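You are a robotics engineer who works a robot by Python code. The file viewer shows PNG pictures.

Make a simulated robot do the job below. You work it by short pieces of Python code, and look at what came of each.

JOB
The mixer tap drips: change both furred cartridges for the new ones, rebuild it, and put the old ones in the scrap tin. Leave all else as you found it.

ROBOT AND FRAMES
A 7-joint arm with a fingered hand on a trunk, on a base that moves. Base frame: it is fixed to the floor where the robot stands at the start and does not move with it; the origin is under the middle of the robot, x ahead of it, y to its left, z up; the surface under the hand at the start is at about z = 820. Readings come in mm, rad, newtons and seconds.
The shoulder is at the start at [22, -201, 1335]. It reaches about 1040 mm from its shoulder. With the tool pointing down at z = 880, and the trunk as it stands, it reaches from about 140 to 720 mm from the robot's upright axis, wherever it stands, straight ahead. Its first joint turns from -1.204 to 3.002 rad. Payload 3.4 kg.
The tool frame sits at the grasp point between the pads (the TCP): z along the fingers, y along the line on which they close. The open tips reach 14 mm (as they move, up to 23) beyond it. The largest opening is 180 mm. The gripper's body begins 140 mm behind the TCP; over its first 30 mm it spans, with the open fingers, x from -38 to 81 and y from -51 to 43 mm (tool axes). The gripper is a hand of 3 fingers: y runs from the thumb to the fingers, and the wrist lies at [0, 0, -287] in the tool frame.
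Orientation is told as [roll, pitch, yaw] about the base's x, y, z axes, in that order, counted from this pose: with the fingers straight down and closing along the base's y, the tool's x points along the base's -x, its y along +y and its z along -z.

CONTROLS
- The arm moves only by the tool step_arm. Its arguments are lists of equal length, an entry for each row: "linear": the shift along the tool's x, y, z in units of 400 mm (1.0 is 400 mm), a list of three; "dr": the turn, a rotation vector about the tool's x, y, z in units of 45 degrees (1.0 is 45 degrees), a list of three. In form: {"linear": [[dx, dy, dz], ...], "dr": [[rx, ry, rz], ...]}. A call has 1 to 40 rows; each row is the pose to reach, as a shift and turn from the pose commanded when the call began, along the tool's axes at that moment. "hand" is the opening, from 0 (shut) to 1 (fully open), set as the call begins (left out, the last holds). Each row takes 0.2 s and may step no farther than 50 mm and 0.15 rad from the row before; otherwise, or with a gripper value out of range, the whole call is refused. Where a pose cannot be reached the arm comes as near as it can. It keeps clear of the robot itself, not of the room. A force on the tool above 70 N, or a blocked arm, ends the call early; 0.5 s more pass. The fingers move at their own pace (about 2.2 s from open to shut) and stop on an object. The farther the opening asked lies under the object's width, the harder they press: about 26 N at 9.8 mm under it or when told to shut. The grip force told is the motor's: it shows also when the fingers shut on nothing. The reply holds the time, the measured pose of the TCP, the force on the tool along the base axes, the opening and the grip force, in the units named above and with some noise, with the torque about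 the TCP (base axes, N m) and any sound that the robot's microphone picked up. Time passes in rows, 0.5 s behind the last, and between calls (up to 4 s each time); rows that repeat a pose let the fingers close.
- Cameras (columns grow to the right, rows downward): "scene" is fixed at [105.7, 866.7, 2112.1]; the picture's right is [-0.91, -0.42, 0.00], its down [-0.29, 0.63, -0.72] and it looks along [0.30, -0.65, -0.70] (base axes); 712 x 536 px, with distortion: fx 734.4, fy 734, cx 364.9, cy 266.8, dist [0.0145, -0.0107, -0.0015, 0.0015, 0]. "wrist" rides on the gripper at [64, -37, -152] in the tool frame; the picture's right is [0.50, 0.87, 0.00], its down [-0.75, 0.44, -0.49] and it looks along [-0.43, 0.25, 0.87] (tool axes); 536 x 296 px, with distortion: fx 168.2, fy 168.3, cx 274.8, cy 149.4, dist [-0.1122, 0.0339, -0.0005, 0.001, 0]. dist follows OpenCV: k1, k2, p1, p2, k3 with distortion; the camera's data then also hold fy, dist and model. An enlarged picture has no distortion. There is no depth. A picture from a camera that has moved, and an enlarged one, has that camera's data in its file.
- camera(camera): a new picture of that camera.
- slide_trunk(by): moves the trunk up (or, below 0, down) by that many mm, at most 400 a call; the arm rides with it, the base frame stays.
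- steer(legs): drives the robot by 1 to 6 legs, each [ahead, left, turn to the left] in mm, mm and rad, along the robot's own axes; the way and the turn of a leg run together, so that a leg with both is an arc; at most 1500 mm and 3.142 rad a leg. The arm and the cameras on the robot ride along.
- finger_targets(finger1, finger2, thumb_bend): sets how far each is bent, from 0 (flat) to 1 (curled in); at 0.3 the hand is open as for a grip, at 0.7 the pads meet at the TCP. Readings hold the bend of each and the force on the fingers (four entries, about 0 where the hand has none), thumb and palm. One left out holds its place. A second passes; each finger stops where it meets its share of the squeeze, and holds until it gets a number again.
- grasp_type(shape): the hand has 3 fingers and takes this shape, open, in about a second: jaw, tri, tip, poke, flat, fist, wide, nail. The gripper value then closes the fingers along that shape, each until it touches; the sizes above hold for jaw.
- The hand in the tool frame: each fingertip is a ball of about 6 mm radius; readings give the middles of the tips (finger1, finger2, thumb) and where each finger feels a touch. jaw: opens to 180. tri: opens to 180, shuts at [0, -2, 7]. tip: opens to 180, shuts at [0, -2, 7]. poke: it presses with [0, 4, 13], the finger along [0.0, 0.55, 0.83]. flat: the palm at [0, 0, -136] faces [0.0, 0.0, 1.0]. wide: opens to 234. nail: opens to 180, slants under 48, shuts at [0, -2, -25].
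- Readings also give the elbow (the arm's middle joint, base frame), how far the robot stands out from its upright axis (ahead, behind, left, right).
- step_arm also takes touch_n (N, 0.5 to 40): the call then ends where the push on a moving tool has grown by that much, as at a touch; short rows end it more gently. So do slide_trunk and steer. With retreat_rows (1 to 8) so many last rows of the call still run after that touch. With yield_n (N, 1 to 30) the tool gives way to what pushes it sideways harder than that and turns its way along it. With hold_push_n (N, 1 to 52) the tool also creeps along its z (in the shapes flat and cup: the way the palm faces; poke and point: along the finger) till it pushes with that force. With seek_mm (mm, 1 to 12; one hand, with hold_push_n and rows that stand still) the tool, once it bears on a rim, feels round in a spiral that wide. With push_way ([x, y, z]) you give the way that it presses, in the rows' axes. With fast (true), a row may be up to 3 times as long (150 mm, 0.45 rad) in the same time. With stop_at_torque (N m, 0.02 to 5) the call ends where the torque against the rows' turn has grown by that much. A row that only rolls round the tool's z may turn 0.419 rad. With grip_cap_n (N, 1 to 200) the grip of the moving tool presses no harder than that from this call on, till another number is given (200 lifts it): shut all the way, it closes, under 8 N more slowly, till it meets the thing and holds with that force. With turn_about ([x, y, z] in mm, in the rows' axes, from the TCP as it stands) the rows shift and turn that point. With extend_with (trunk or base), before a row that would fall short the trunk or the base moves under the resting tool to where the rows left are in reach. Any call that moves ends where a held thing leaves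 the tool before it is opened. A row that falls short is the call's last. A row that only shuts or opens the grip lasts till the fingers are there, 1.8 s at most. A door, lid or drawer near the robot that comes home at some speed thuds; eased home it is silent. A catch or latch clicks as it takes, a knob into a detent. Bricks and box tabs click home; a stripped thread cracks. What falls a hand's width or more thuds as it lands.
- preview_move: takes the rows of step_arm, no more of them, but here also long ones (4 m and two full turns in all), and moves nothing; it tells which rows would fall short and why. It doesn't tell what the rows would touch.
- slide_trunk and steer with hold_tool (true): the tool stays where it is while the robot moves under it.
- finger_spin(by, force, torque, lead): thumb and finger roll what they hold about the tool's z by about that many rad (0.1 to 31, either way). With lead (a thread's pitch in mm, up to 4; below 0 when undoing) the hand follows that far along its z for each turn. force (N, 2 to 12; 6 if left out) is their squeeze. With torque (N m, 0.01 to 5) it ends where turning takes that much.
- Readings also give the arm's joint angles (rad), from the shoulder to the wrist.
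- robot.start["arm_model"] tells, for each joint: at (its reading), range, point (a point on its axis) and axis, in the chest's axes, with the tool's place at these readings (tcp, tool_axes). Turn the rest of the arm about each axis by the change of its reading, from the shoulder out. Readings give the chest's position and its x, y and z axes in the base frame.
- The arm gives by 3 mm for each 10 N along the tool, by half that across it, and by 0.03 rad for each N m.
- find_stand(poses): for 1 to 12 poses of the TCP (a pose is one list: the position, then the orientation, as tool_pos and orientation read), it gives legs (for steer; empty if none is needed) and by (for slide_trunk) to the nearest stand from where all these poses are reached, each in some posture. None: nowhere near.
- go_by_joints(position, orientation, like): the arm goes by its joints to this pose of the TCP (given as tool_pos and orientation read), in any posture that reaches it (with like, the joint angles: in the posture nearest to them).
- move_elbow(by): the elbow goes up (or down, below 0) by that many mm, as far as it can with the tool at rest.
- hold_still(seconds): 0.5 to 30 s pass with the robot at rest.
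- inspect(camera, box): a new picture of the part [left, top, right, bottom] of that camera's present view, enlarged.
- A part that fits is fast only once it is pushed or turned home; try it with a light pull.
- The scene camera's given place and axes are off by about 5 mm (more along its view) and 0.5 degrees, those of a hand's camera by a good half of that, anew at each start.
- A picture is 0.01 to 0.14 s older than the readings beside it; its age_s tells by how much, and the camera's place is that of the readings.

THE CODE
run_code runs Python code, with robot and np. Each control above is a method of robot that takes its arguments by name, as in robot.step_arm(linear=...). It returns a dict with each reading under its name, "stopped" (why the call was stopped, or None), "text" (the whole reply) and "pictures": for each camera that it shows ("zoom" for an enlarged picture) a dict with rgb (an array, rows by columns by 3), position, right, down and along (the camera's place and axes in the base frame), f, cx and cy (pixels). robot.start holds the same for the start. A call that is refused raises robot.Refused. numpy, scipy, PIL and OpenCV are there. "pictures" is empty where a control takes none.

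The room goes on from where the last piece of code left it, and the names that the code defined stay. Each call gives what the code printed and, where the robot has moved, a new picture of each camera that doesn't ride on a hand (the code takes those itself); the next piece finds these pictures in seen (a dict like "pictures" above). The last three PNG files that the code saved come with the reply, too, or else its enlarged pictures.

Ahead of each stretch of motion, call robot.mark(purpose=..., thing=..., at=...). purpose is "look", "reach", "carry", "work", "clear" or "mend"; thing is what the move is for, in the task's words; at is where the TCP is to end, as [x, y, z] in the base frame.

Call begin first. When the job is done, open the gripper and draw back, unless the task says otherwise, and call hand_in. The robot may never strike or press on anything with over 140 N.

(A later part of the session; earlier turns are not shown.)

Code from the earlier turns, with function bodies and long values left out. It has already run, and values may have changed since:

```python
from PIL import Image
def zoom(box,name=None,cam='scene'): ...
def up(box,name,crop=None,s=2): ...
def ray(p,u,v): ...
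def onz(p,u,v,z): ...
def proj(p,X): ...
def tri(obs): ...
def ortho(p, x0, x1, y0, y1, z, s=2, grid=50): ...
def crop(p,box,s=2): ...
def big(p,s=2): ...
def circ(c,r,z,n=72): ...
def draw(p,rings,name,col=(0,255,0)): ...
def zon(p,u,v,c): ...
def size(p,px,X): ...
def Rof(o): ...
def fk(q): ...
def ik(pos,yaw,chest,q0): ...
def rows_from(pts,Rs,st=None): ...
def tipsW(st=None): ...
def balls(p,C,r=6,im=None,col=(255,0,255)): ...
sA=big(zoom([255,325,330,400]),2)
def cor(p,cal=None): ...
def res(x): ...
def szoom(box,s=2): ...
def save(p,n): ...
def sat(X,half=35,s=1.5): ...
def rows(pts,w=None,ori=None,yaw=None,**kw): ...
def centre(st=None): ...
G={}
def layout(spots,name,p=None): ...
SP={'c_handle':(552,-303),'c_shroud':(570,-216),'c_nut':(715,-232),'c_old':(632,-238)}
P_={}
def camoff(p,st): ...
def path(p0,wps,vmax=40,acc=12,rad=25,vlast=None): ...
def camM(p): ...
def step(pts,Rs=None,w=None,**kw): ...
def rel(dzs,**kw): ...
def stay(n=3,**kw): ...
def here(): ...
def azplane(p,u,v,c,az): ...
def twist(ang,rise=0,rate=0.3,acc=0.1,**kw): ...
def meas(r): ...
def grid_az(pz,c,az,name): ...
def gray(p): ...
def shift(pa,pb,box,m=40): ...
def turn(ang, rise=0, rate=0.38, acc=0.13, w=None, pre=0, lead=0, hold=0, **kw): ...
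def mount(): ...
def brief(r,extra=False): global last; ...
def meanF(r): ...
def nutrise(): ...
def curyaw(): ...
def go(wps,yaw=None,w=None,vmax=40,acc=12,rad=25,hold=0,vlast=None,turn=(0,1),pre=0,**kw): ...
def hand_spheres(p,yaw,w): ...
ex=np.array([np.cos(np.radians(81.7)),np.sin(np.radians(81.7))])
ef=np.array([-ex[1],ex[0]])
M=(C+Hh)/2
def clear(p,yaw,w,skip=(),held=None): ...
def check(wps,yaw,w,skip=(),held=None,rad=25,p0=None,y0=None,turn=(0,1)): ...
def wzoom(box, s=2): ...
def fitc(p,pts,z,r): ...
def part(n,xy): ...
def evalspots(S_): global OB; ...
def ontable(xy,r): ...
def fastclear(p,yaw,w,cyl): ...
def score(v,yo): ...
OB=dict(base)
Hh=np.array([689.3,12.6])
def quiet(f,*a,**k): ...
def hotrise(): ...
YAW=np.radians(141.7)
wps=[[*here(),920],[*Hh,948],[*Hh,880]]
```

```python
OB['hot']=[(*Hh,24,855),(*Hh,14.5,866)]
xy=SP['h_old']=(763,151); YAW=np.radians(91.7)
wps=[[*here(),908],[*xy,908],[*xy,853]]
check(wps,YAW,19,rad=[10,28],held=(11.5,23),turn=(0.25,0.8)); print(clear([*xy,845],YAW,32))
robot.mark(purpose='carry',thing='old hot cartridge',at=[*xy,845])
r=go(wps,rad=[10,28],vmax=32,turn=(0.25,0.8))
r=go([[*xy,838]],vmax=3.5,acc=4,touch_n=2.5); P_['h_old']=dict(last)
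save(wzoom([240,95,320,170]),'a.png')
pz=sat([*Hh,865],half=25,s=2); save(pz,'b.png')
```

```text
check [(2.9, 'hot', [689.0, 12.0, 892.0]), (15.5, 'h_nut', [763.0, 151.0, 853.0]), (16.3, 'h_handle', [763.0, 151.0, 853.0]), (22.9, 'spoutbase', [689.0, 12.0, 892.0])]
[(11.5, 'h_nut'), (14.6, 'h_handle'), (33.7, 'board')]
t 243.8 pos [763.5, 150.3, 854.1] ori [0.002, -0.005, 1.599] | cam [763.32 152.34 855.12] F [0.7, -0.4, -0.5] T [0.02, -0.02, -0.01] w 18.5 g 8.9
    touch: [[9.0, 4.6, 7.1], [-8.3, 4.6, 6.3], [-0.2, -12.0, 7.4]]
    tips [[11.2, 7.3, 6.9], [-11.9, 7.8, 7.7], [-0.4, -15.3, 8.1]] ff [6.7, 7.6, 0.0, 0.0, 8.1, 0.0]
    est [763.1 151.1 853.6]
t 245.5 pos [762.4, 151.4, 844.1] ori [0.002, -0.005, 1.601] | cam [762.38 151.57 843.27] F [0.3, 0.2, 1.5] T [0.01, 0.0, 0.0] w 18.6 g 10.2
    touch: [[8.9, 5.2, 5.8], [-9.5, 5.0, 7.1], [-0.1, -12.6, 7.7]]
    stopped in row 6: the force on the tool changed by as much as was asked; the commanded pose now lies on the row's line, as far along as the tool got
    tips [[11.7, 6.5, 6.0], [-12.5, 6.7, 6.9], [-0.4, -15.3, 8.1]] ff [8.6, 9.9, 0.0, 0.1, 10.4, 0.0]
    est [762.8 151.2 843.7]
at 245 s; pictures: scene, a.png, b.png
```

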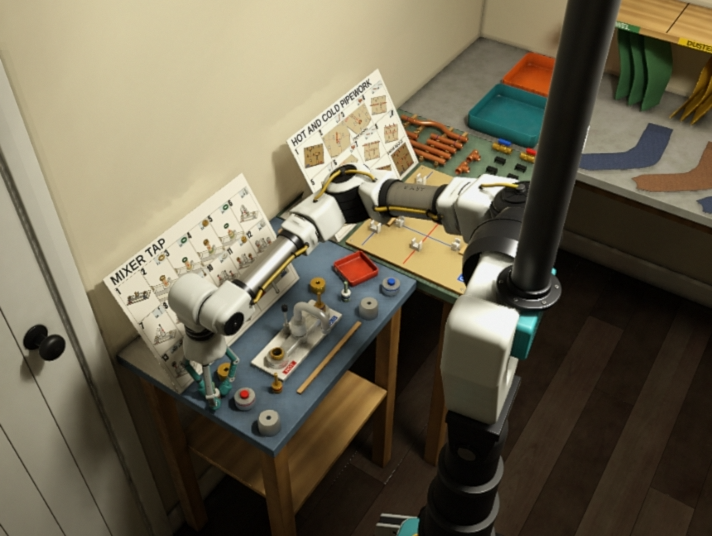

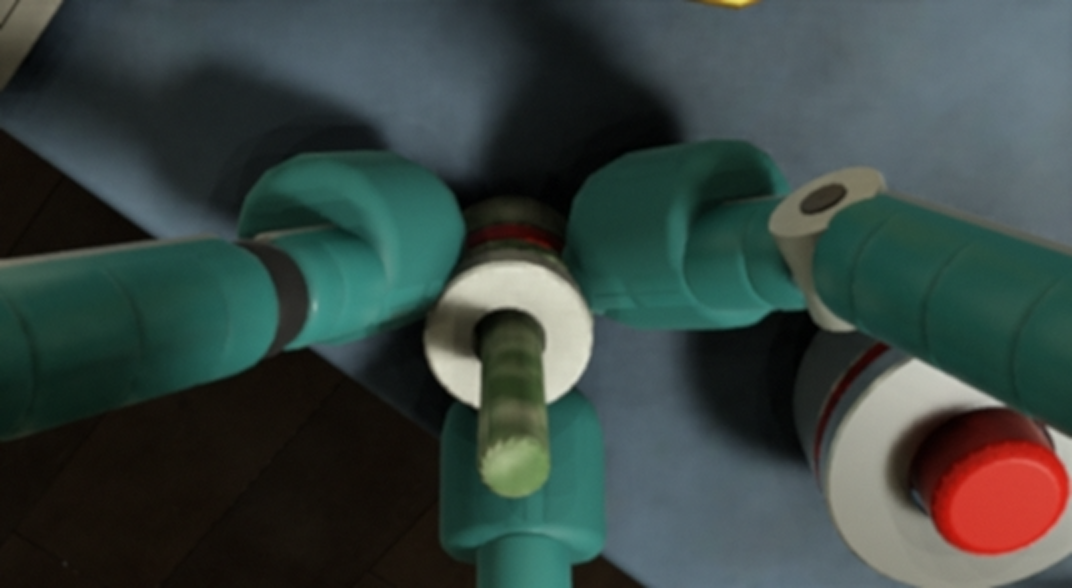

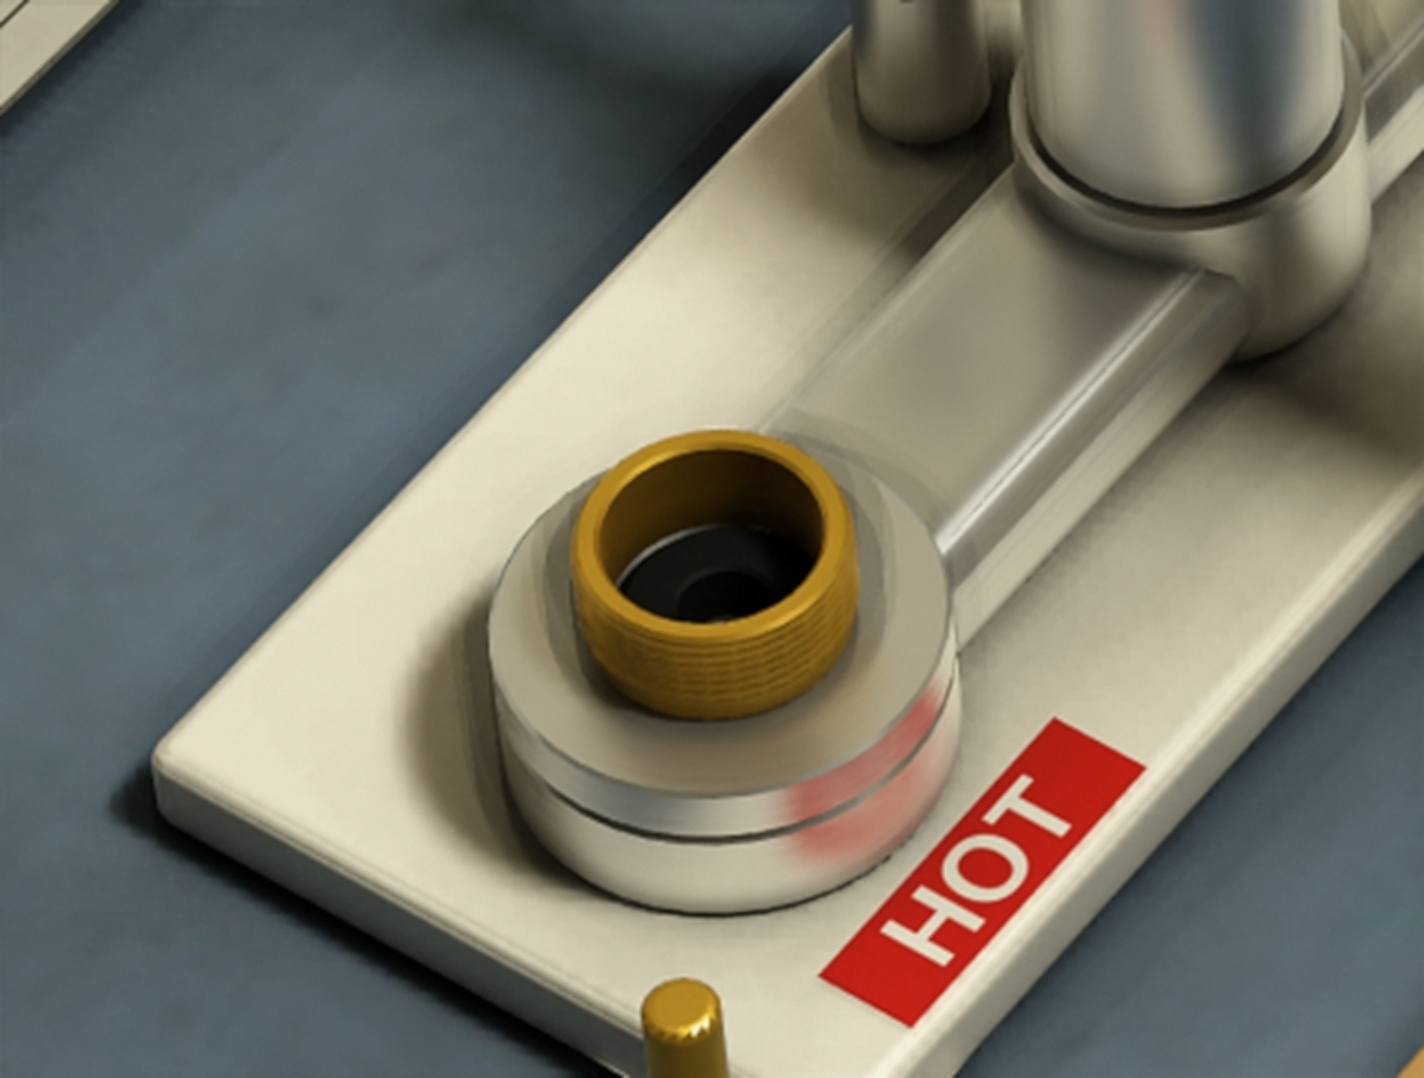

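```python
print('bore',onz(pz,711,535,865.5).round(1),'new hot',onz(pz,680,1005,877.8).round(1))
rl=onz(pz,150,760,832.5)[:2]; print('rear left',rl,(rl-M)@ex,(rl-M)@ef)
fl=onz(cor(sA),577,790,832.5)[:2]; print('front left',fl,(fl-M)@ex,(fl-M)@ef)
OB['plate']=[(*(M+ex*a+ef*b),4,833) for a in np.arange(-110,111,5) for b in (-42,42)]+[(*(M+ex*a+ef*b),4,833) for a in (-110,110) for b in np.arange(-40,41,5)]
s1=np.array([577,-172.7]); s2=onz(cor(sA),797,962,828)[:2]; print(s2)
OB['stick']=[(*(s1+(s2-s1)*t),5,828) for t in np.linspace(0,1,50)]
NH=np.array([657.3,74.1])
for y in (56.7,66.7,76.7,81.7,86.7,96.7): print(y,clear([*NH,845],np.radians(y),32,skip=['newh']),clear([*NH,845],np.radians(y),18,skip=['newh'])[:1])
```

```text
bore [689.6  12.5 865.5] new hot [657.6  73.6 877.8]
rear left [742.50812484  40.15516923] 115.02748843277125 -48.612369817074196
front left [654.58176812  52.53379043] 114.58373852159914 40.17995843355562
[611.40095176  63.65731963]
56.7 [(-0.1, 'plate'), (5.1, 'hot'), (6.6, 'stick')] [(2.5, 'plate')]
66.7 [(4.3, 'plate'), (9.3, 'stick'), (11.1, 'hot')] [(3.7, 'plate')]
76.7 [(1.8, 'plate'), (12.9, 'stick'), (17.5, 'hot')] [(0.1, 'plate')]
81.7 [(-0.2, 'plate'), (14.8, 'stick'), (18.9, 'h_shroud')] [(-1.5, 'plate')]
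86.7 [(-2.0, 'plate'), (16.9, 'stick'), (19.5, 'h_shroud')] [(-3.0, 'plate')]
96.7 [(-4.9, 'plate'), (18.5, 'hot'), (21.6, 'stick')] [(-5.1, 'plate')]
at 245 s; pictures: none, as the robot has not moved
```

```python
OB['plate']=[(*(M+ex*a+ef*b),4,833) for a in np.arange(-110,111,5) for b in (-45,36)]+[(*(M+ex*a+ef*b),4,833) for a in (-111,111) for b in np.arange(-45,37,5)]
OB['h_old']=part('old',(764.5,152))
robot.mark(purpose='clear',thing='old hot cartridge',at=[*here(),900])
r=stay(1,w=33); w_ho=wzoom([240,95,320,170]); save(w_ho,'c.png')
YAW=np.radians(66.7); NH=np.array([657.5,73.9])
wps=[[*here(),912],[*NH,912],[*NH,845]]
check(wps,YAW,33,rad=[16,16],turn=(0.3,0.7))
robot.mark(purpose='reach',thing='new hot cartridge',at=[*NH,845])
r=go(wps,rad=[16,16],turn=(0.3,0.7))
wv=wzoom([240,95,320,170]); save(wv,'a.png'); ps=sat([*NH,850],half=25,s=2); save(ps,'b.png')
```

```text
t 246.7 pos [762.5, 151.1, 844.0] ori [0.002, -0.005, 1.599] | cam [762.59 151.24 843.06] F [-0.3, -0.8, 0.2] T [0.0, 0.01, -0.01] w 31.7 g 0.1
    mean force: [0.01, -0.01, 0.55]
    tips [[19.4, 10.9, 7.1], [-18.8, 11.9, 7.5], [0.1, -23.1, 7.7]] ff [0.0, 0.0, 0.0, 0.0, 0.0, 0.0]
    est [762.7 151.2 843.6]
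check [(2.7, 'h_old', [763.0, 151.0, 845.0]), (3.1, 'plate', [658.0, 74.0, 845.0]), (4.3, 'newh', [658.0, 74.0, 846.0]), (9.2, 'stick', [658.0, 74.0, 845.0])]
t 249.8 pos [657.5, 73.7, 846.5] ori [0.001, 0.001, 1.164] | cam [657.59  73.59 846.59] F [-0.1, -0.3, 0.4] T [0.01, -0.03, 0.01] w 31.7 g 0.0
    tips [[19.4, 10.9, 7.1], [-19.0, 10.9, 7.0], [0.1, -23.1, 7.7]] ff [0.1, 0.0, 0.1, 0.0, 0.1, 0.0]
    est [657.5  73.8 845.5]
at 250 s; pictures: scene, c.png, a.png, b.png
```

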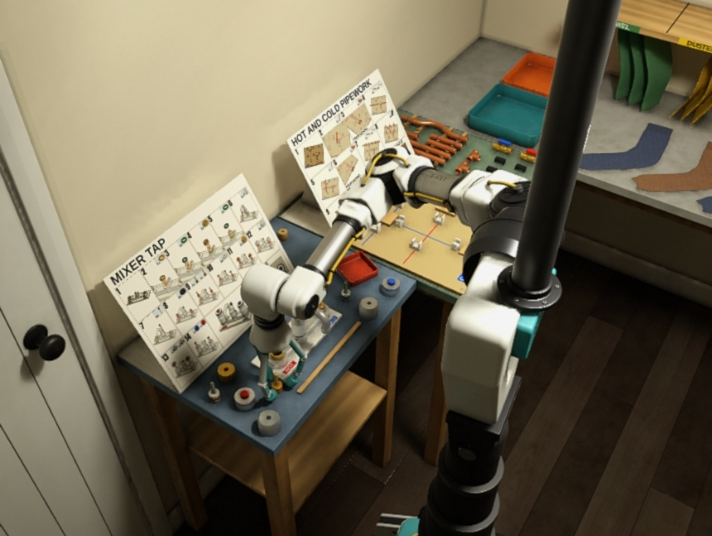

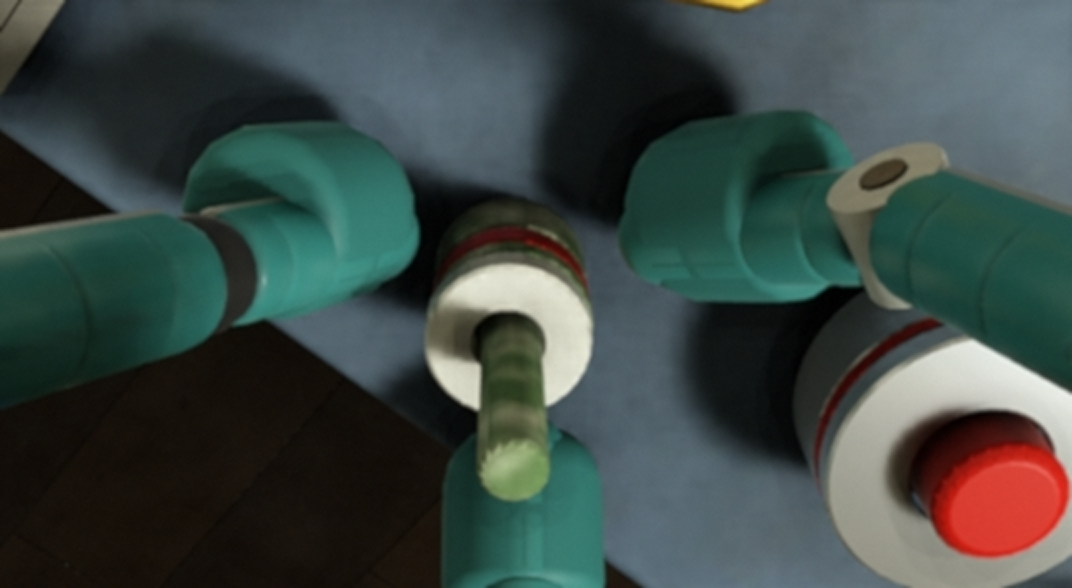

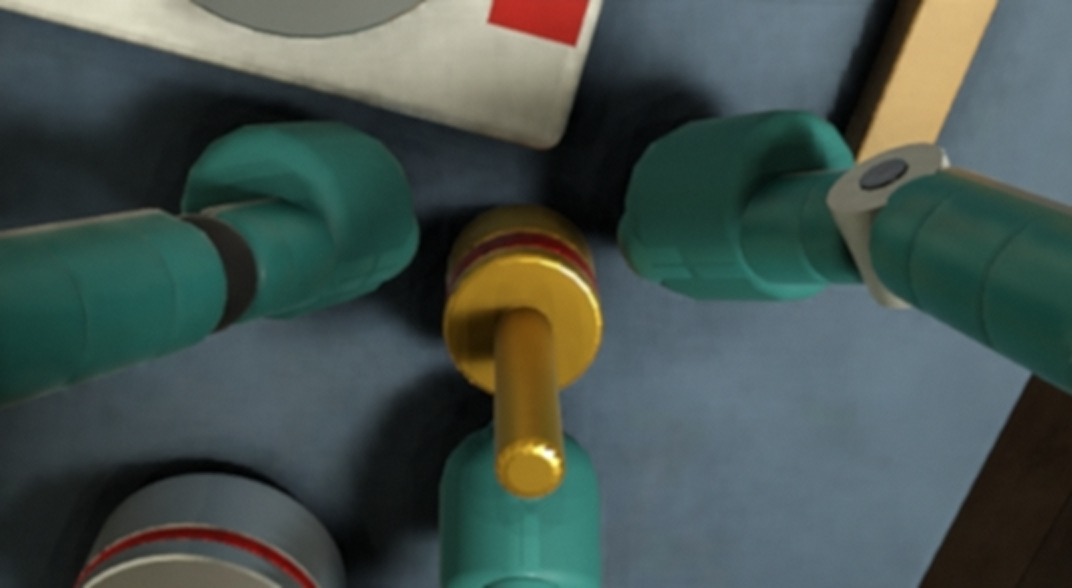

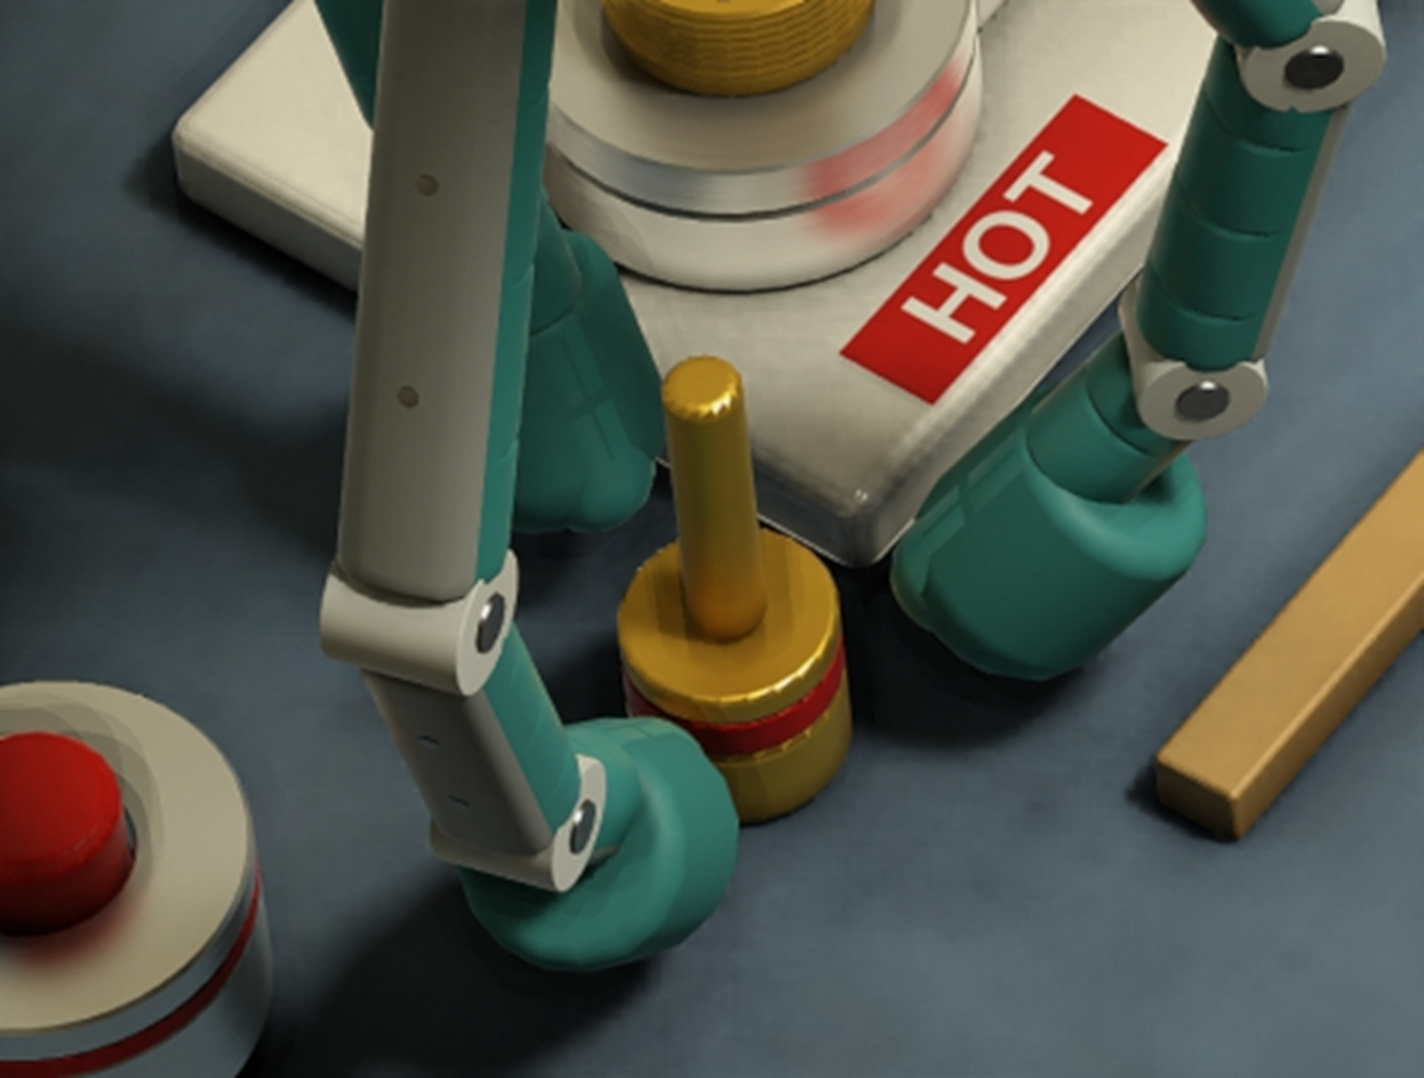

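```python
zc_new=846.5-1.6
r=rel([-1]+[-1.6]*4,w=0,grip_cap_n=13); print(centre()); G['h_new']=dict(last)
del OB['newh']; Hh=np.array([689.4,12.6])
wps=[[*here(),902],[*Hh,905],[*Hh,894]]
check(wps,YAW,17,rad=[16,8],held=(11.5,23))
robot.mark(purpose='carry',thing='new hot cartridge',at=[*Hh,878])
r=go(wps,rad=[16,8],vmax=28,acc=10)
wv=wzoom([240,95,320,170]); ps=sat([*Hh,875],half=20,s=2)
draw(wv,[(Hh,11.2,865.5),(Hh,13.9,865.5),(Hh,23,854)],'a.png'); save(ps,'b.png')
```

```text
t 251.1 pos [656.7, 73.7, 844.7] ori [0.001, 0.001, 1.164] | cam [656.37  74.04 846.04] F [-0.3, -0.5, 0.1] T [-0.02, -0.02, -0.04] w 19.3 g 12.7
    mean force: [0.18, -0.26, 0.31]
    touch: [[9.5, 4.7, 7.5], [-10.6, 7.0, 7.5], [0.2, -9.0, 6.0]]
    tips [[12.1, 7.1, 7.2], [-13.9, 9.2, 7.4], [0.2, -12.5, 7.0]] ff [12.0, 12.5, 0.1, 0.0, 12.9, 0.1]
    est [657.2  73.8 844.4]
(array([655.51,  75.73]), 17.0, 837.5)
check [(5.0, 'hot', [689.0, 13.0, 894.0]), (5.2, 'plate', [657.0, 74.0, 846.0]), (14.3, 'stick', [657.0, 74.0, 846.0]), (24.8, 'spout', [689.0, 13.0, 894.0])]
t 253.5 pos [689.5, 13.0, 895.0] ori [0.001, 0.001, 1.164] | cam [688.84  13.37 895.69] F [-0.4, 0.2, -0.8] T [-0.03, 0.01, -0.02] w 18.9 g 13.2
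    touch: [[7.6, 4.9, 6.3], [-11.4, 5.7, 7.2], [-1.2, -9.6, 6.7]]
    tips [[11.2, 7.3, 6.4], [-13.9, 9.2, 7.4], [0.2, -12.5, 7.0]] ff [11.3, 13.0, 0.0, 0.1, 12.5, 0.1]
    est [689.3  12.8 894.5]
at 254 s; pictures: scene, a.png, b.png
```

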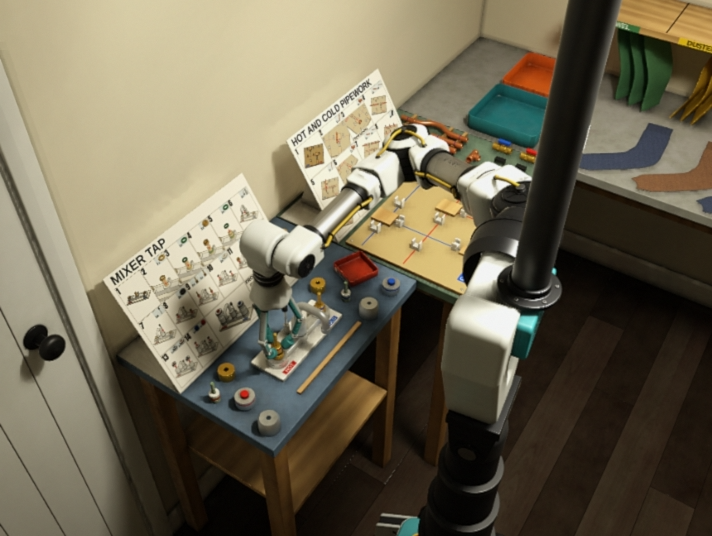

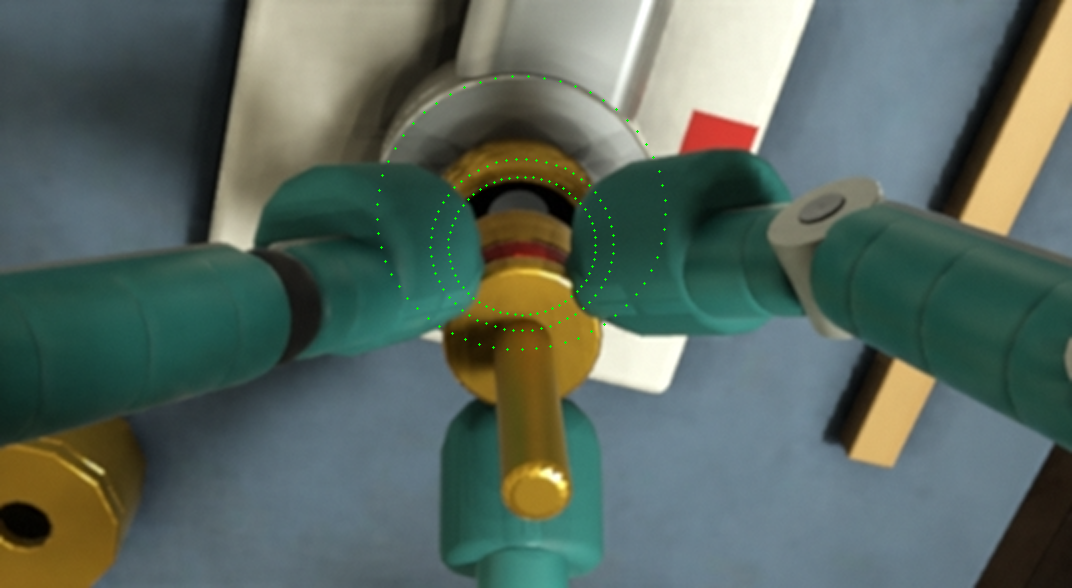

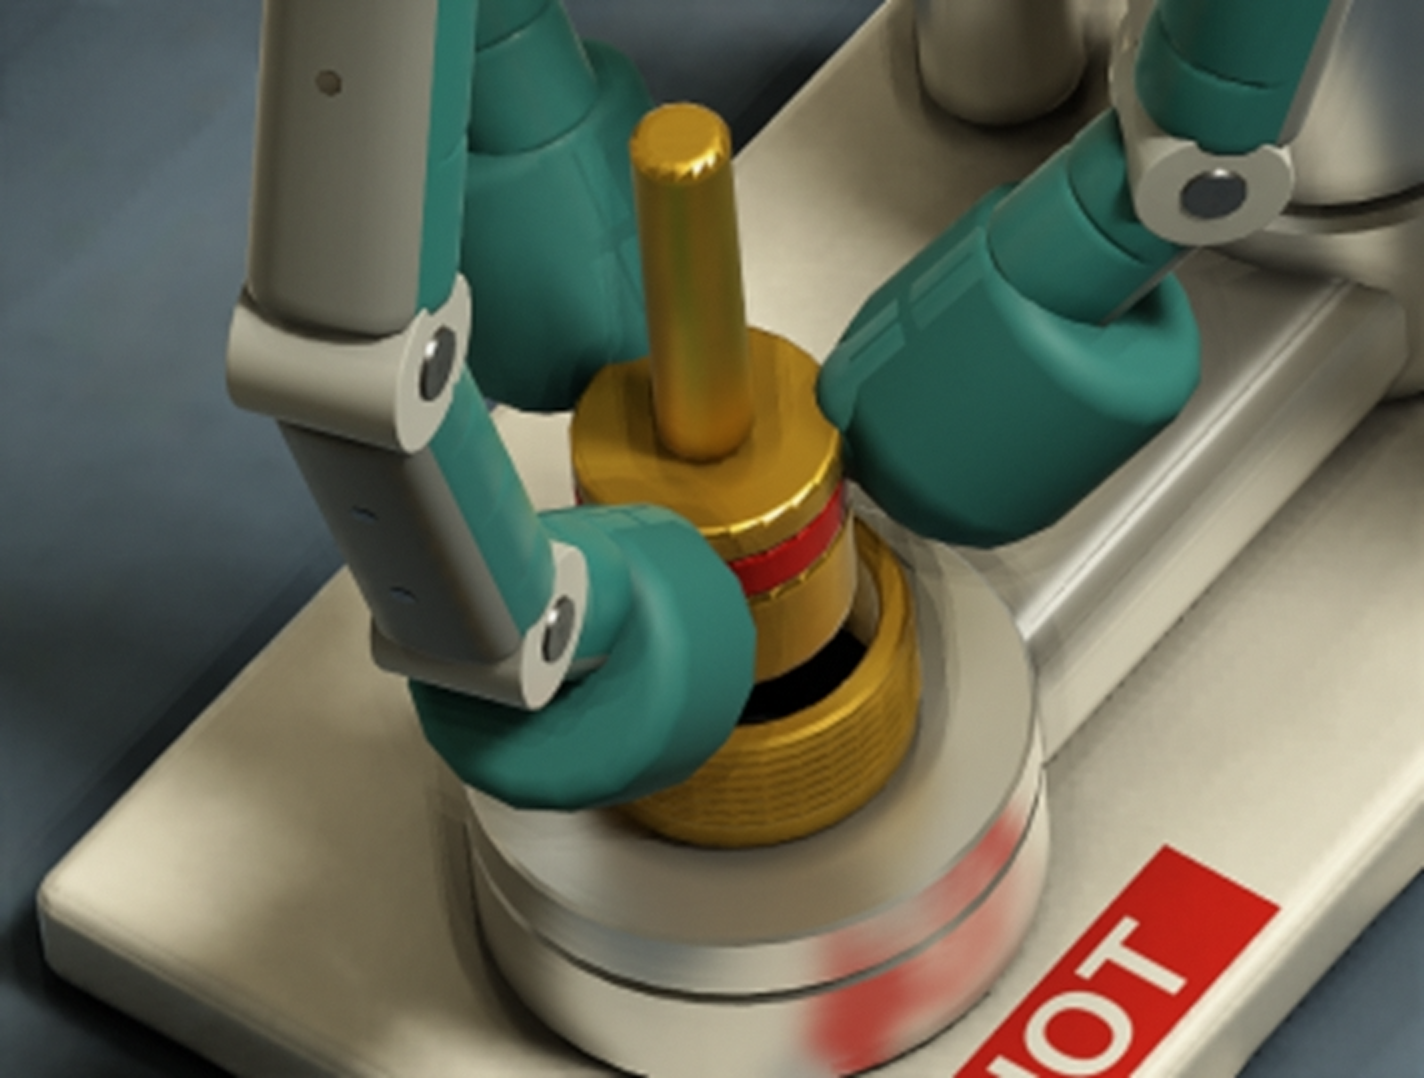

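```python
a=tri([(wv,536,491),(ps,681,139)]); b=tri([(wv,523,335),(ps,705,426)]); print(a,b)
zb=last['tool_pos'][2]-(zc_new-842)
print('wrist',onz(wv,536,491,zb+36).round(1),onz(wv,523,335,zb).round(1)); print('scene',onz(ps,681,139,zb+36).round(1),onz(ps,705,426,zb).round(1))
foot=b[0]+(b[0]-a[0])*20/36; print('foot',foot,Hh-foot[:2])
```

```text
(array([688. ,  15.7, 928.5]), [0.4, 0.4]) (array([689.3,  14.7, 891.6]), [0.1, 0.1])
wrist [688.3  16.2 928.1] [689.4  14.5 892.1]
scene [687.9  15.3 928.1] [689.   15.  892.1]
foot [690.02222222  14.14444444 871.1       ] [-0.62222222 -1.54444444]
at 254 s; pictures: none, as the robot has not moved
```

```python
d=np.array([-0.4,-1.7,0])
r=rel([d*0.7+[0,0,-1],d+[0,0,-2.5]]+[d+[0,0,-z] for z in (4.5,7,9.5,12,14.5,16.5,18.3)],touch_n=4)
wv=wzoom([240,95,320,170]); save(wv,'a.png'); ps=sat([*Hh,880],half=25,s=2); save(ps,'b.png')
```

```text
t 255.7 pos [688.9, 10.5, 878.1] ori [0.0, 0.001, 1.164] | cam [689.83  11.42 878.23] F [-0.8, -0.6, 2.7] T [-0.02, 0.0, -0.01] w 19.3 g 12.8
    touch: [[8.4, 5.5, 7.9], [-10.9, 5.8, 6.3], [0.6, -9.7, 7.1]]
    tips [[11.2, 7.3, 6.4], [-13.6, 8.6, 6.1], [0.2, -12.5, 7.0]] ff [14.3, 13.5, 0.0, 0.0, 12.9, 0.0]
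    est [689.1  11.1 876.6]
at 256 s; pictures: scene, a.png, b.png
```

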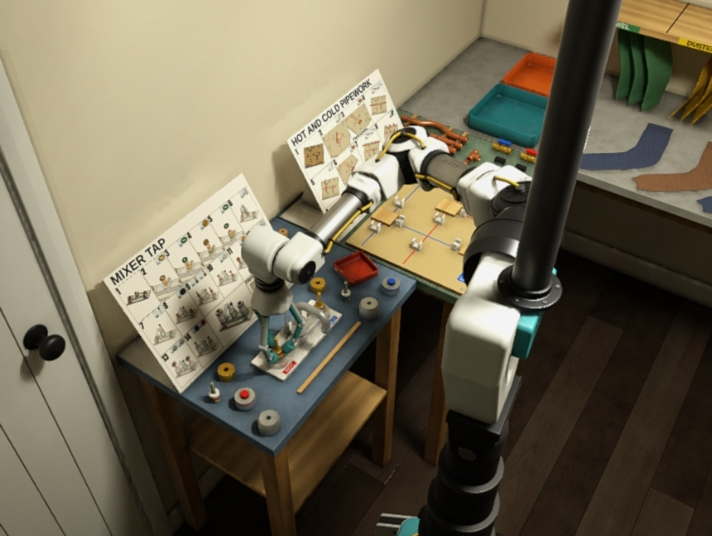

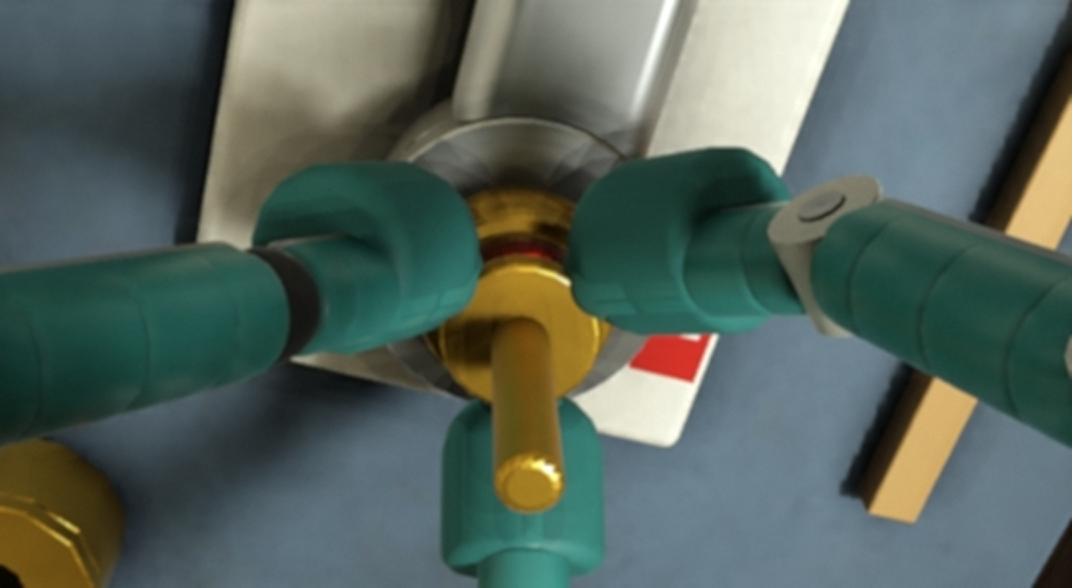

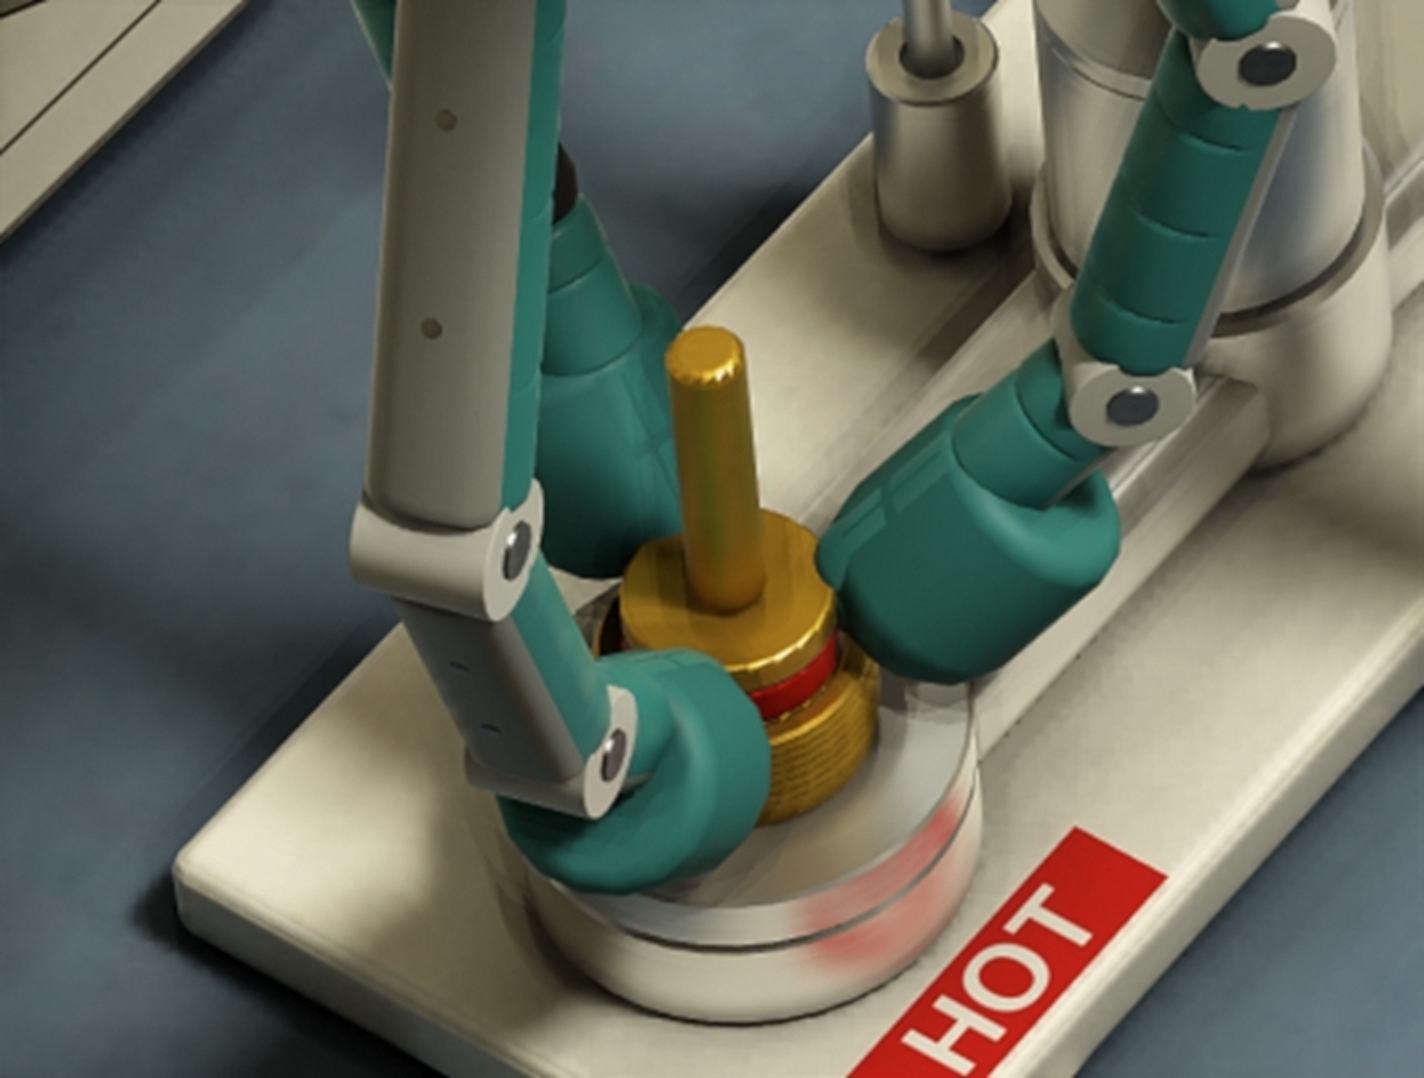

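```python
print('new hot stem top',tri([(wv,529,482),(ps,706,354)]))
po=sat([764,152,850],half=20,s=2); save(po,'a.png')
print('wrist',onz(w_ho,509,336,846).round(1),onz(w_ho,514,470,878).round(1))
```

```text
new hot stem top (array([689. ,  13. , 911.3]), [0.4, 0.4])
wrist [765.  151.6 846. ] [764.3 151.8 878. ]
at 256 s; pictures: a.png
```

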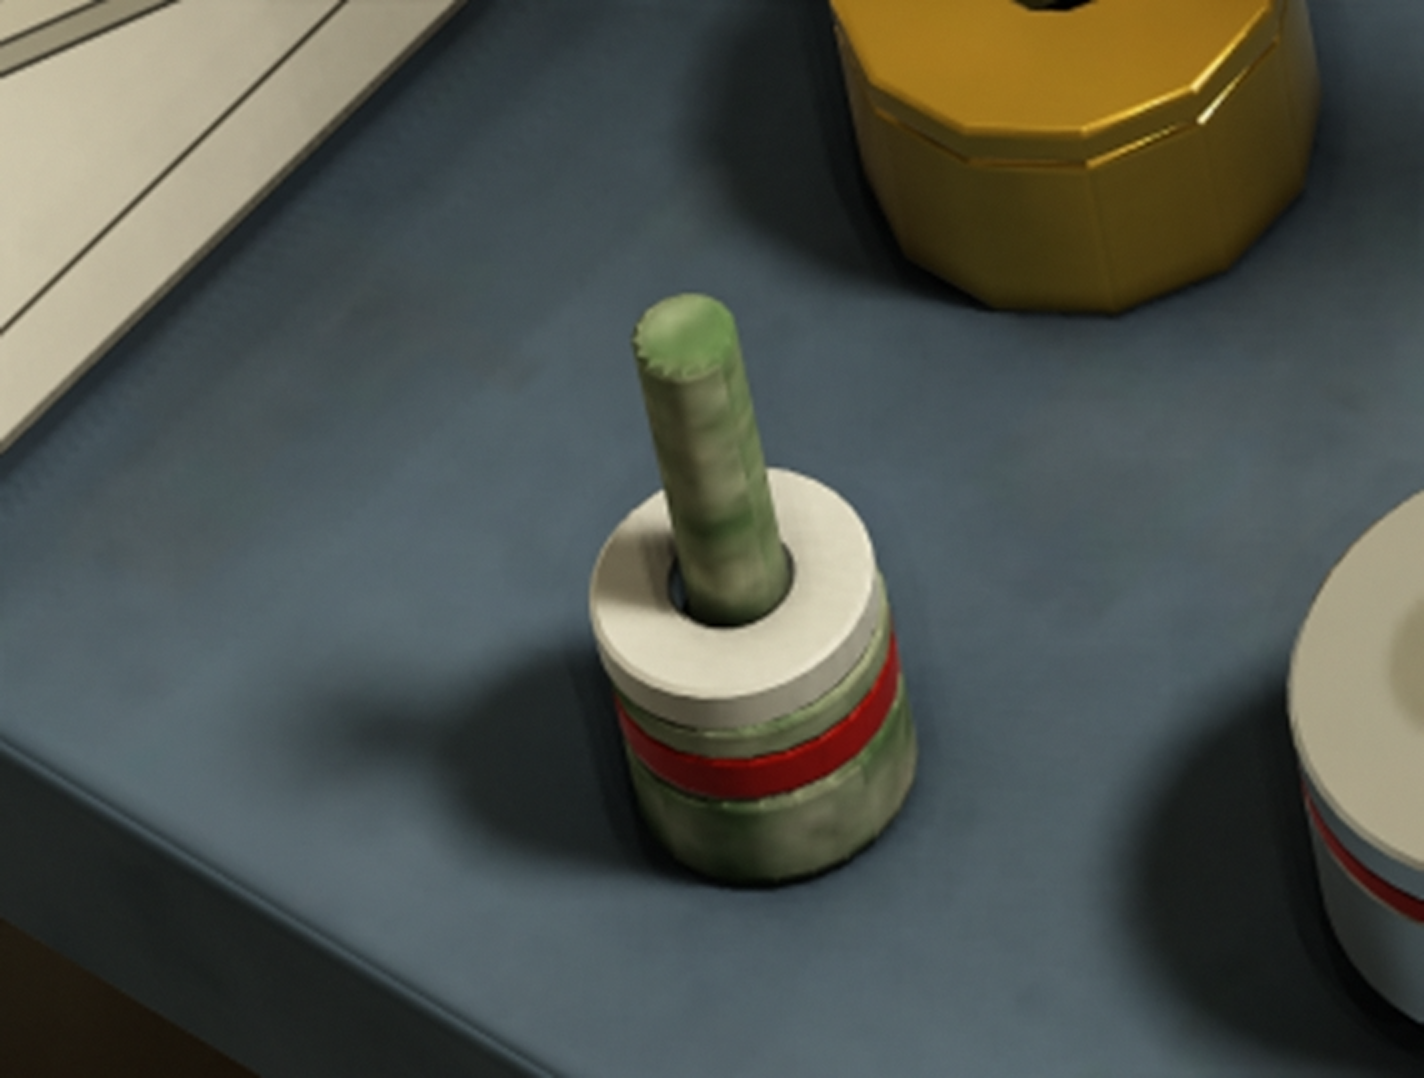

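```python
print(tri([(w_ho,509,336),(po,733,581)]),tri([(w_ho,514,470),(po,685,333)]))
OB['hot']=[(*Hh,24,855),(*Hh,14.5,866),(*Hh,11.2,876),(*Hh,4,911.5)]
robot.mark(purpose='clear',thing='new hot cartridge',at=[*Hh,945])
r=stay(1,w=32)
OH=np.array([764.8,151.5]); YAW=np.radians(91.7)
wps=[[*here(),945],[*OH,925],[*OH,852.2]]
check(wps,YAW,32,rad=[14,22],turn=(0.3,0.7))
robot.mark(purpose='reach',thing='hot washer',at=[*OH,852])
r=go(wps,rad=[14,22],turn=(0.3,0.7))
wv=wzoom([240,95,320,170]); draw(wv,[(OH,11,846),(OH,4,878)],'a.png'); ps=sat([*OH,850],half=25,s=2); Image.fromarray(balls(ps,tipsW())).save('b.png')
ph_new=sat([*Hh,880],half=25,s=2); save(ph_new,'c.png')
```

```text
(array([764.9, 151.4, 846. ]), [0.2, 0.2]) (array([764.2, 151.5, 878.3]), [0.3, 0.3])
t 257.0 pos [689.2, 10.9, 875.1] ori [0.001, 0.001, 1.164] | cam [688.51  10.38 875.74] F [-0.1, -0.1, -0.2] T [-0.03, 0.03, -0.03] w 32.4 g 0.2
    mean force: [-0.52, 0.23, 1.43]
    tips [[19.2, 10.9, 7.1], [-19.9, 12.6, 7.1], [-0.1, -21.8, 6.4]] ff [0.0, 0.0, 0.0, 0.1, 0.1, 0.0]
    est [689.   10.9 876.2]
check [(1.0, 'hot', [689.0, 11.0, 878.0]), (3.4, 'h_old', [765.0, 152.0, 854.0]), (12.3, 'h_nut', [765.0, 152.0, 852.0]), (16.4, 'h_handle', [765.0, 152.0, 852.0])]
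t 260.5 pos [766.2, 150.3, 851.9] ori [0.001, 0.0, 1.595] | cam [766.   151.27 851.92] F [-0.3, 0.1, 0.9] T [0.04, 0.0, -0.01] w 33.3 g 0.2
    tips [[19.2, 10.9, 7.1], [-19.9, 12.6, 7.1], [-0.1, -21.8, 6.4]] ff [0.0, 0.1, 0.0, 0.0, 0.1, 0.1]
    est [765.3 151.2 852.1]
at 260 s; pictures: scene, a.png, b.png, c.png
```

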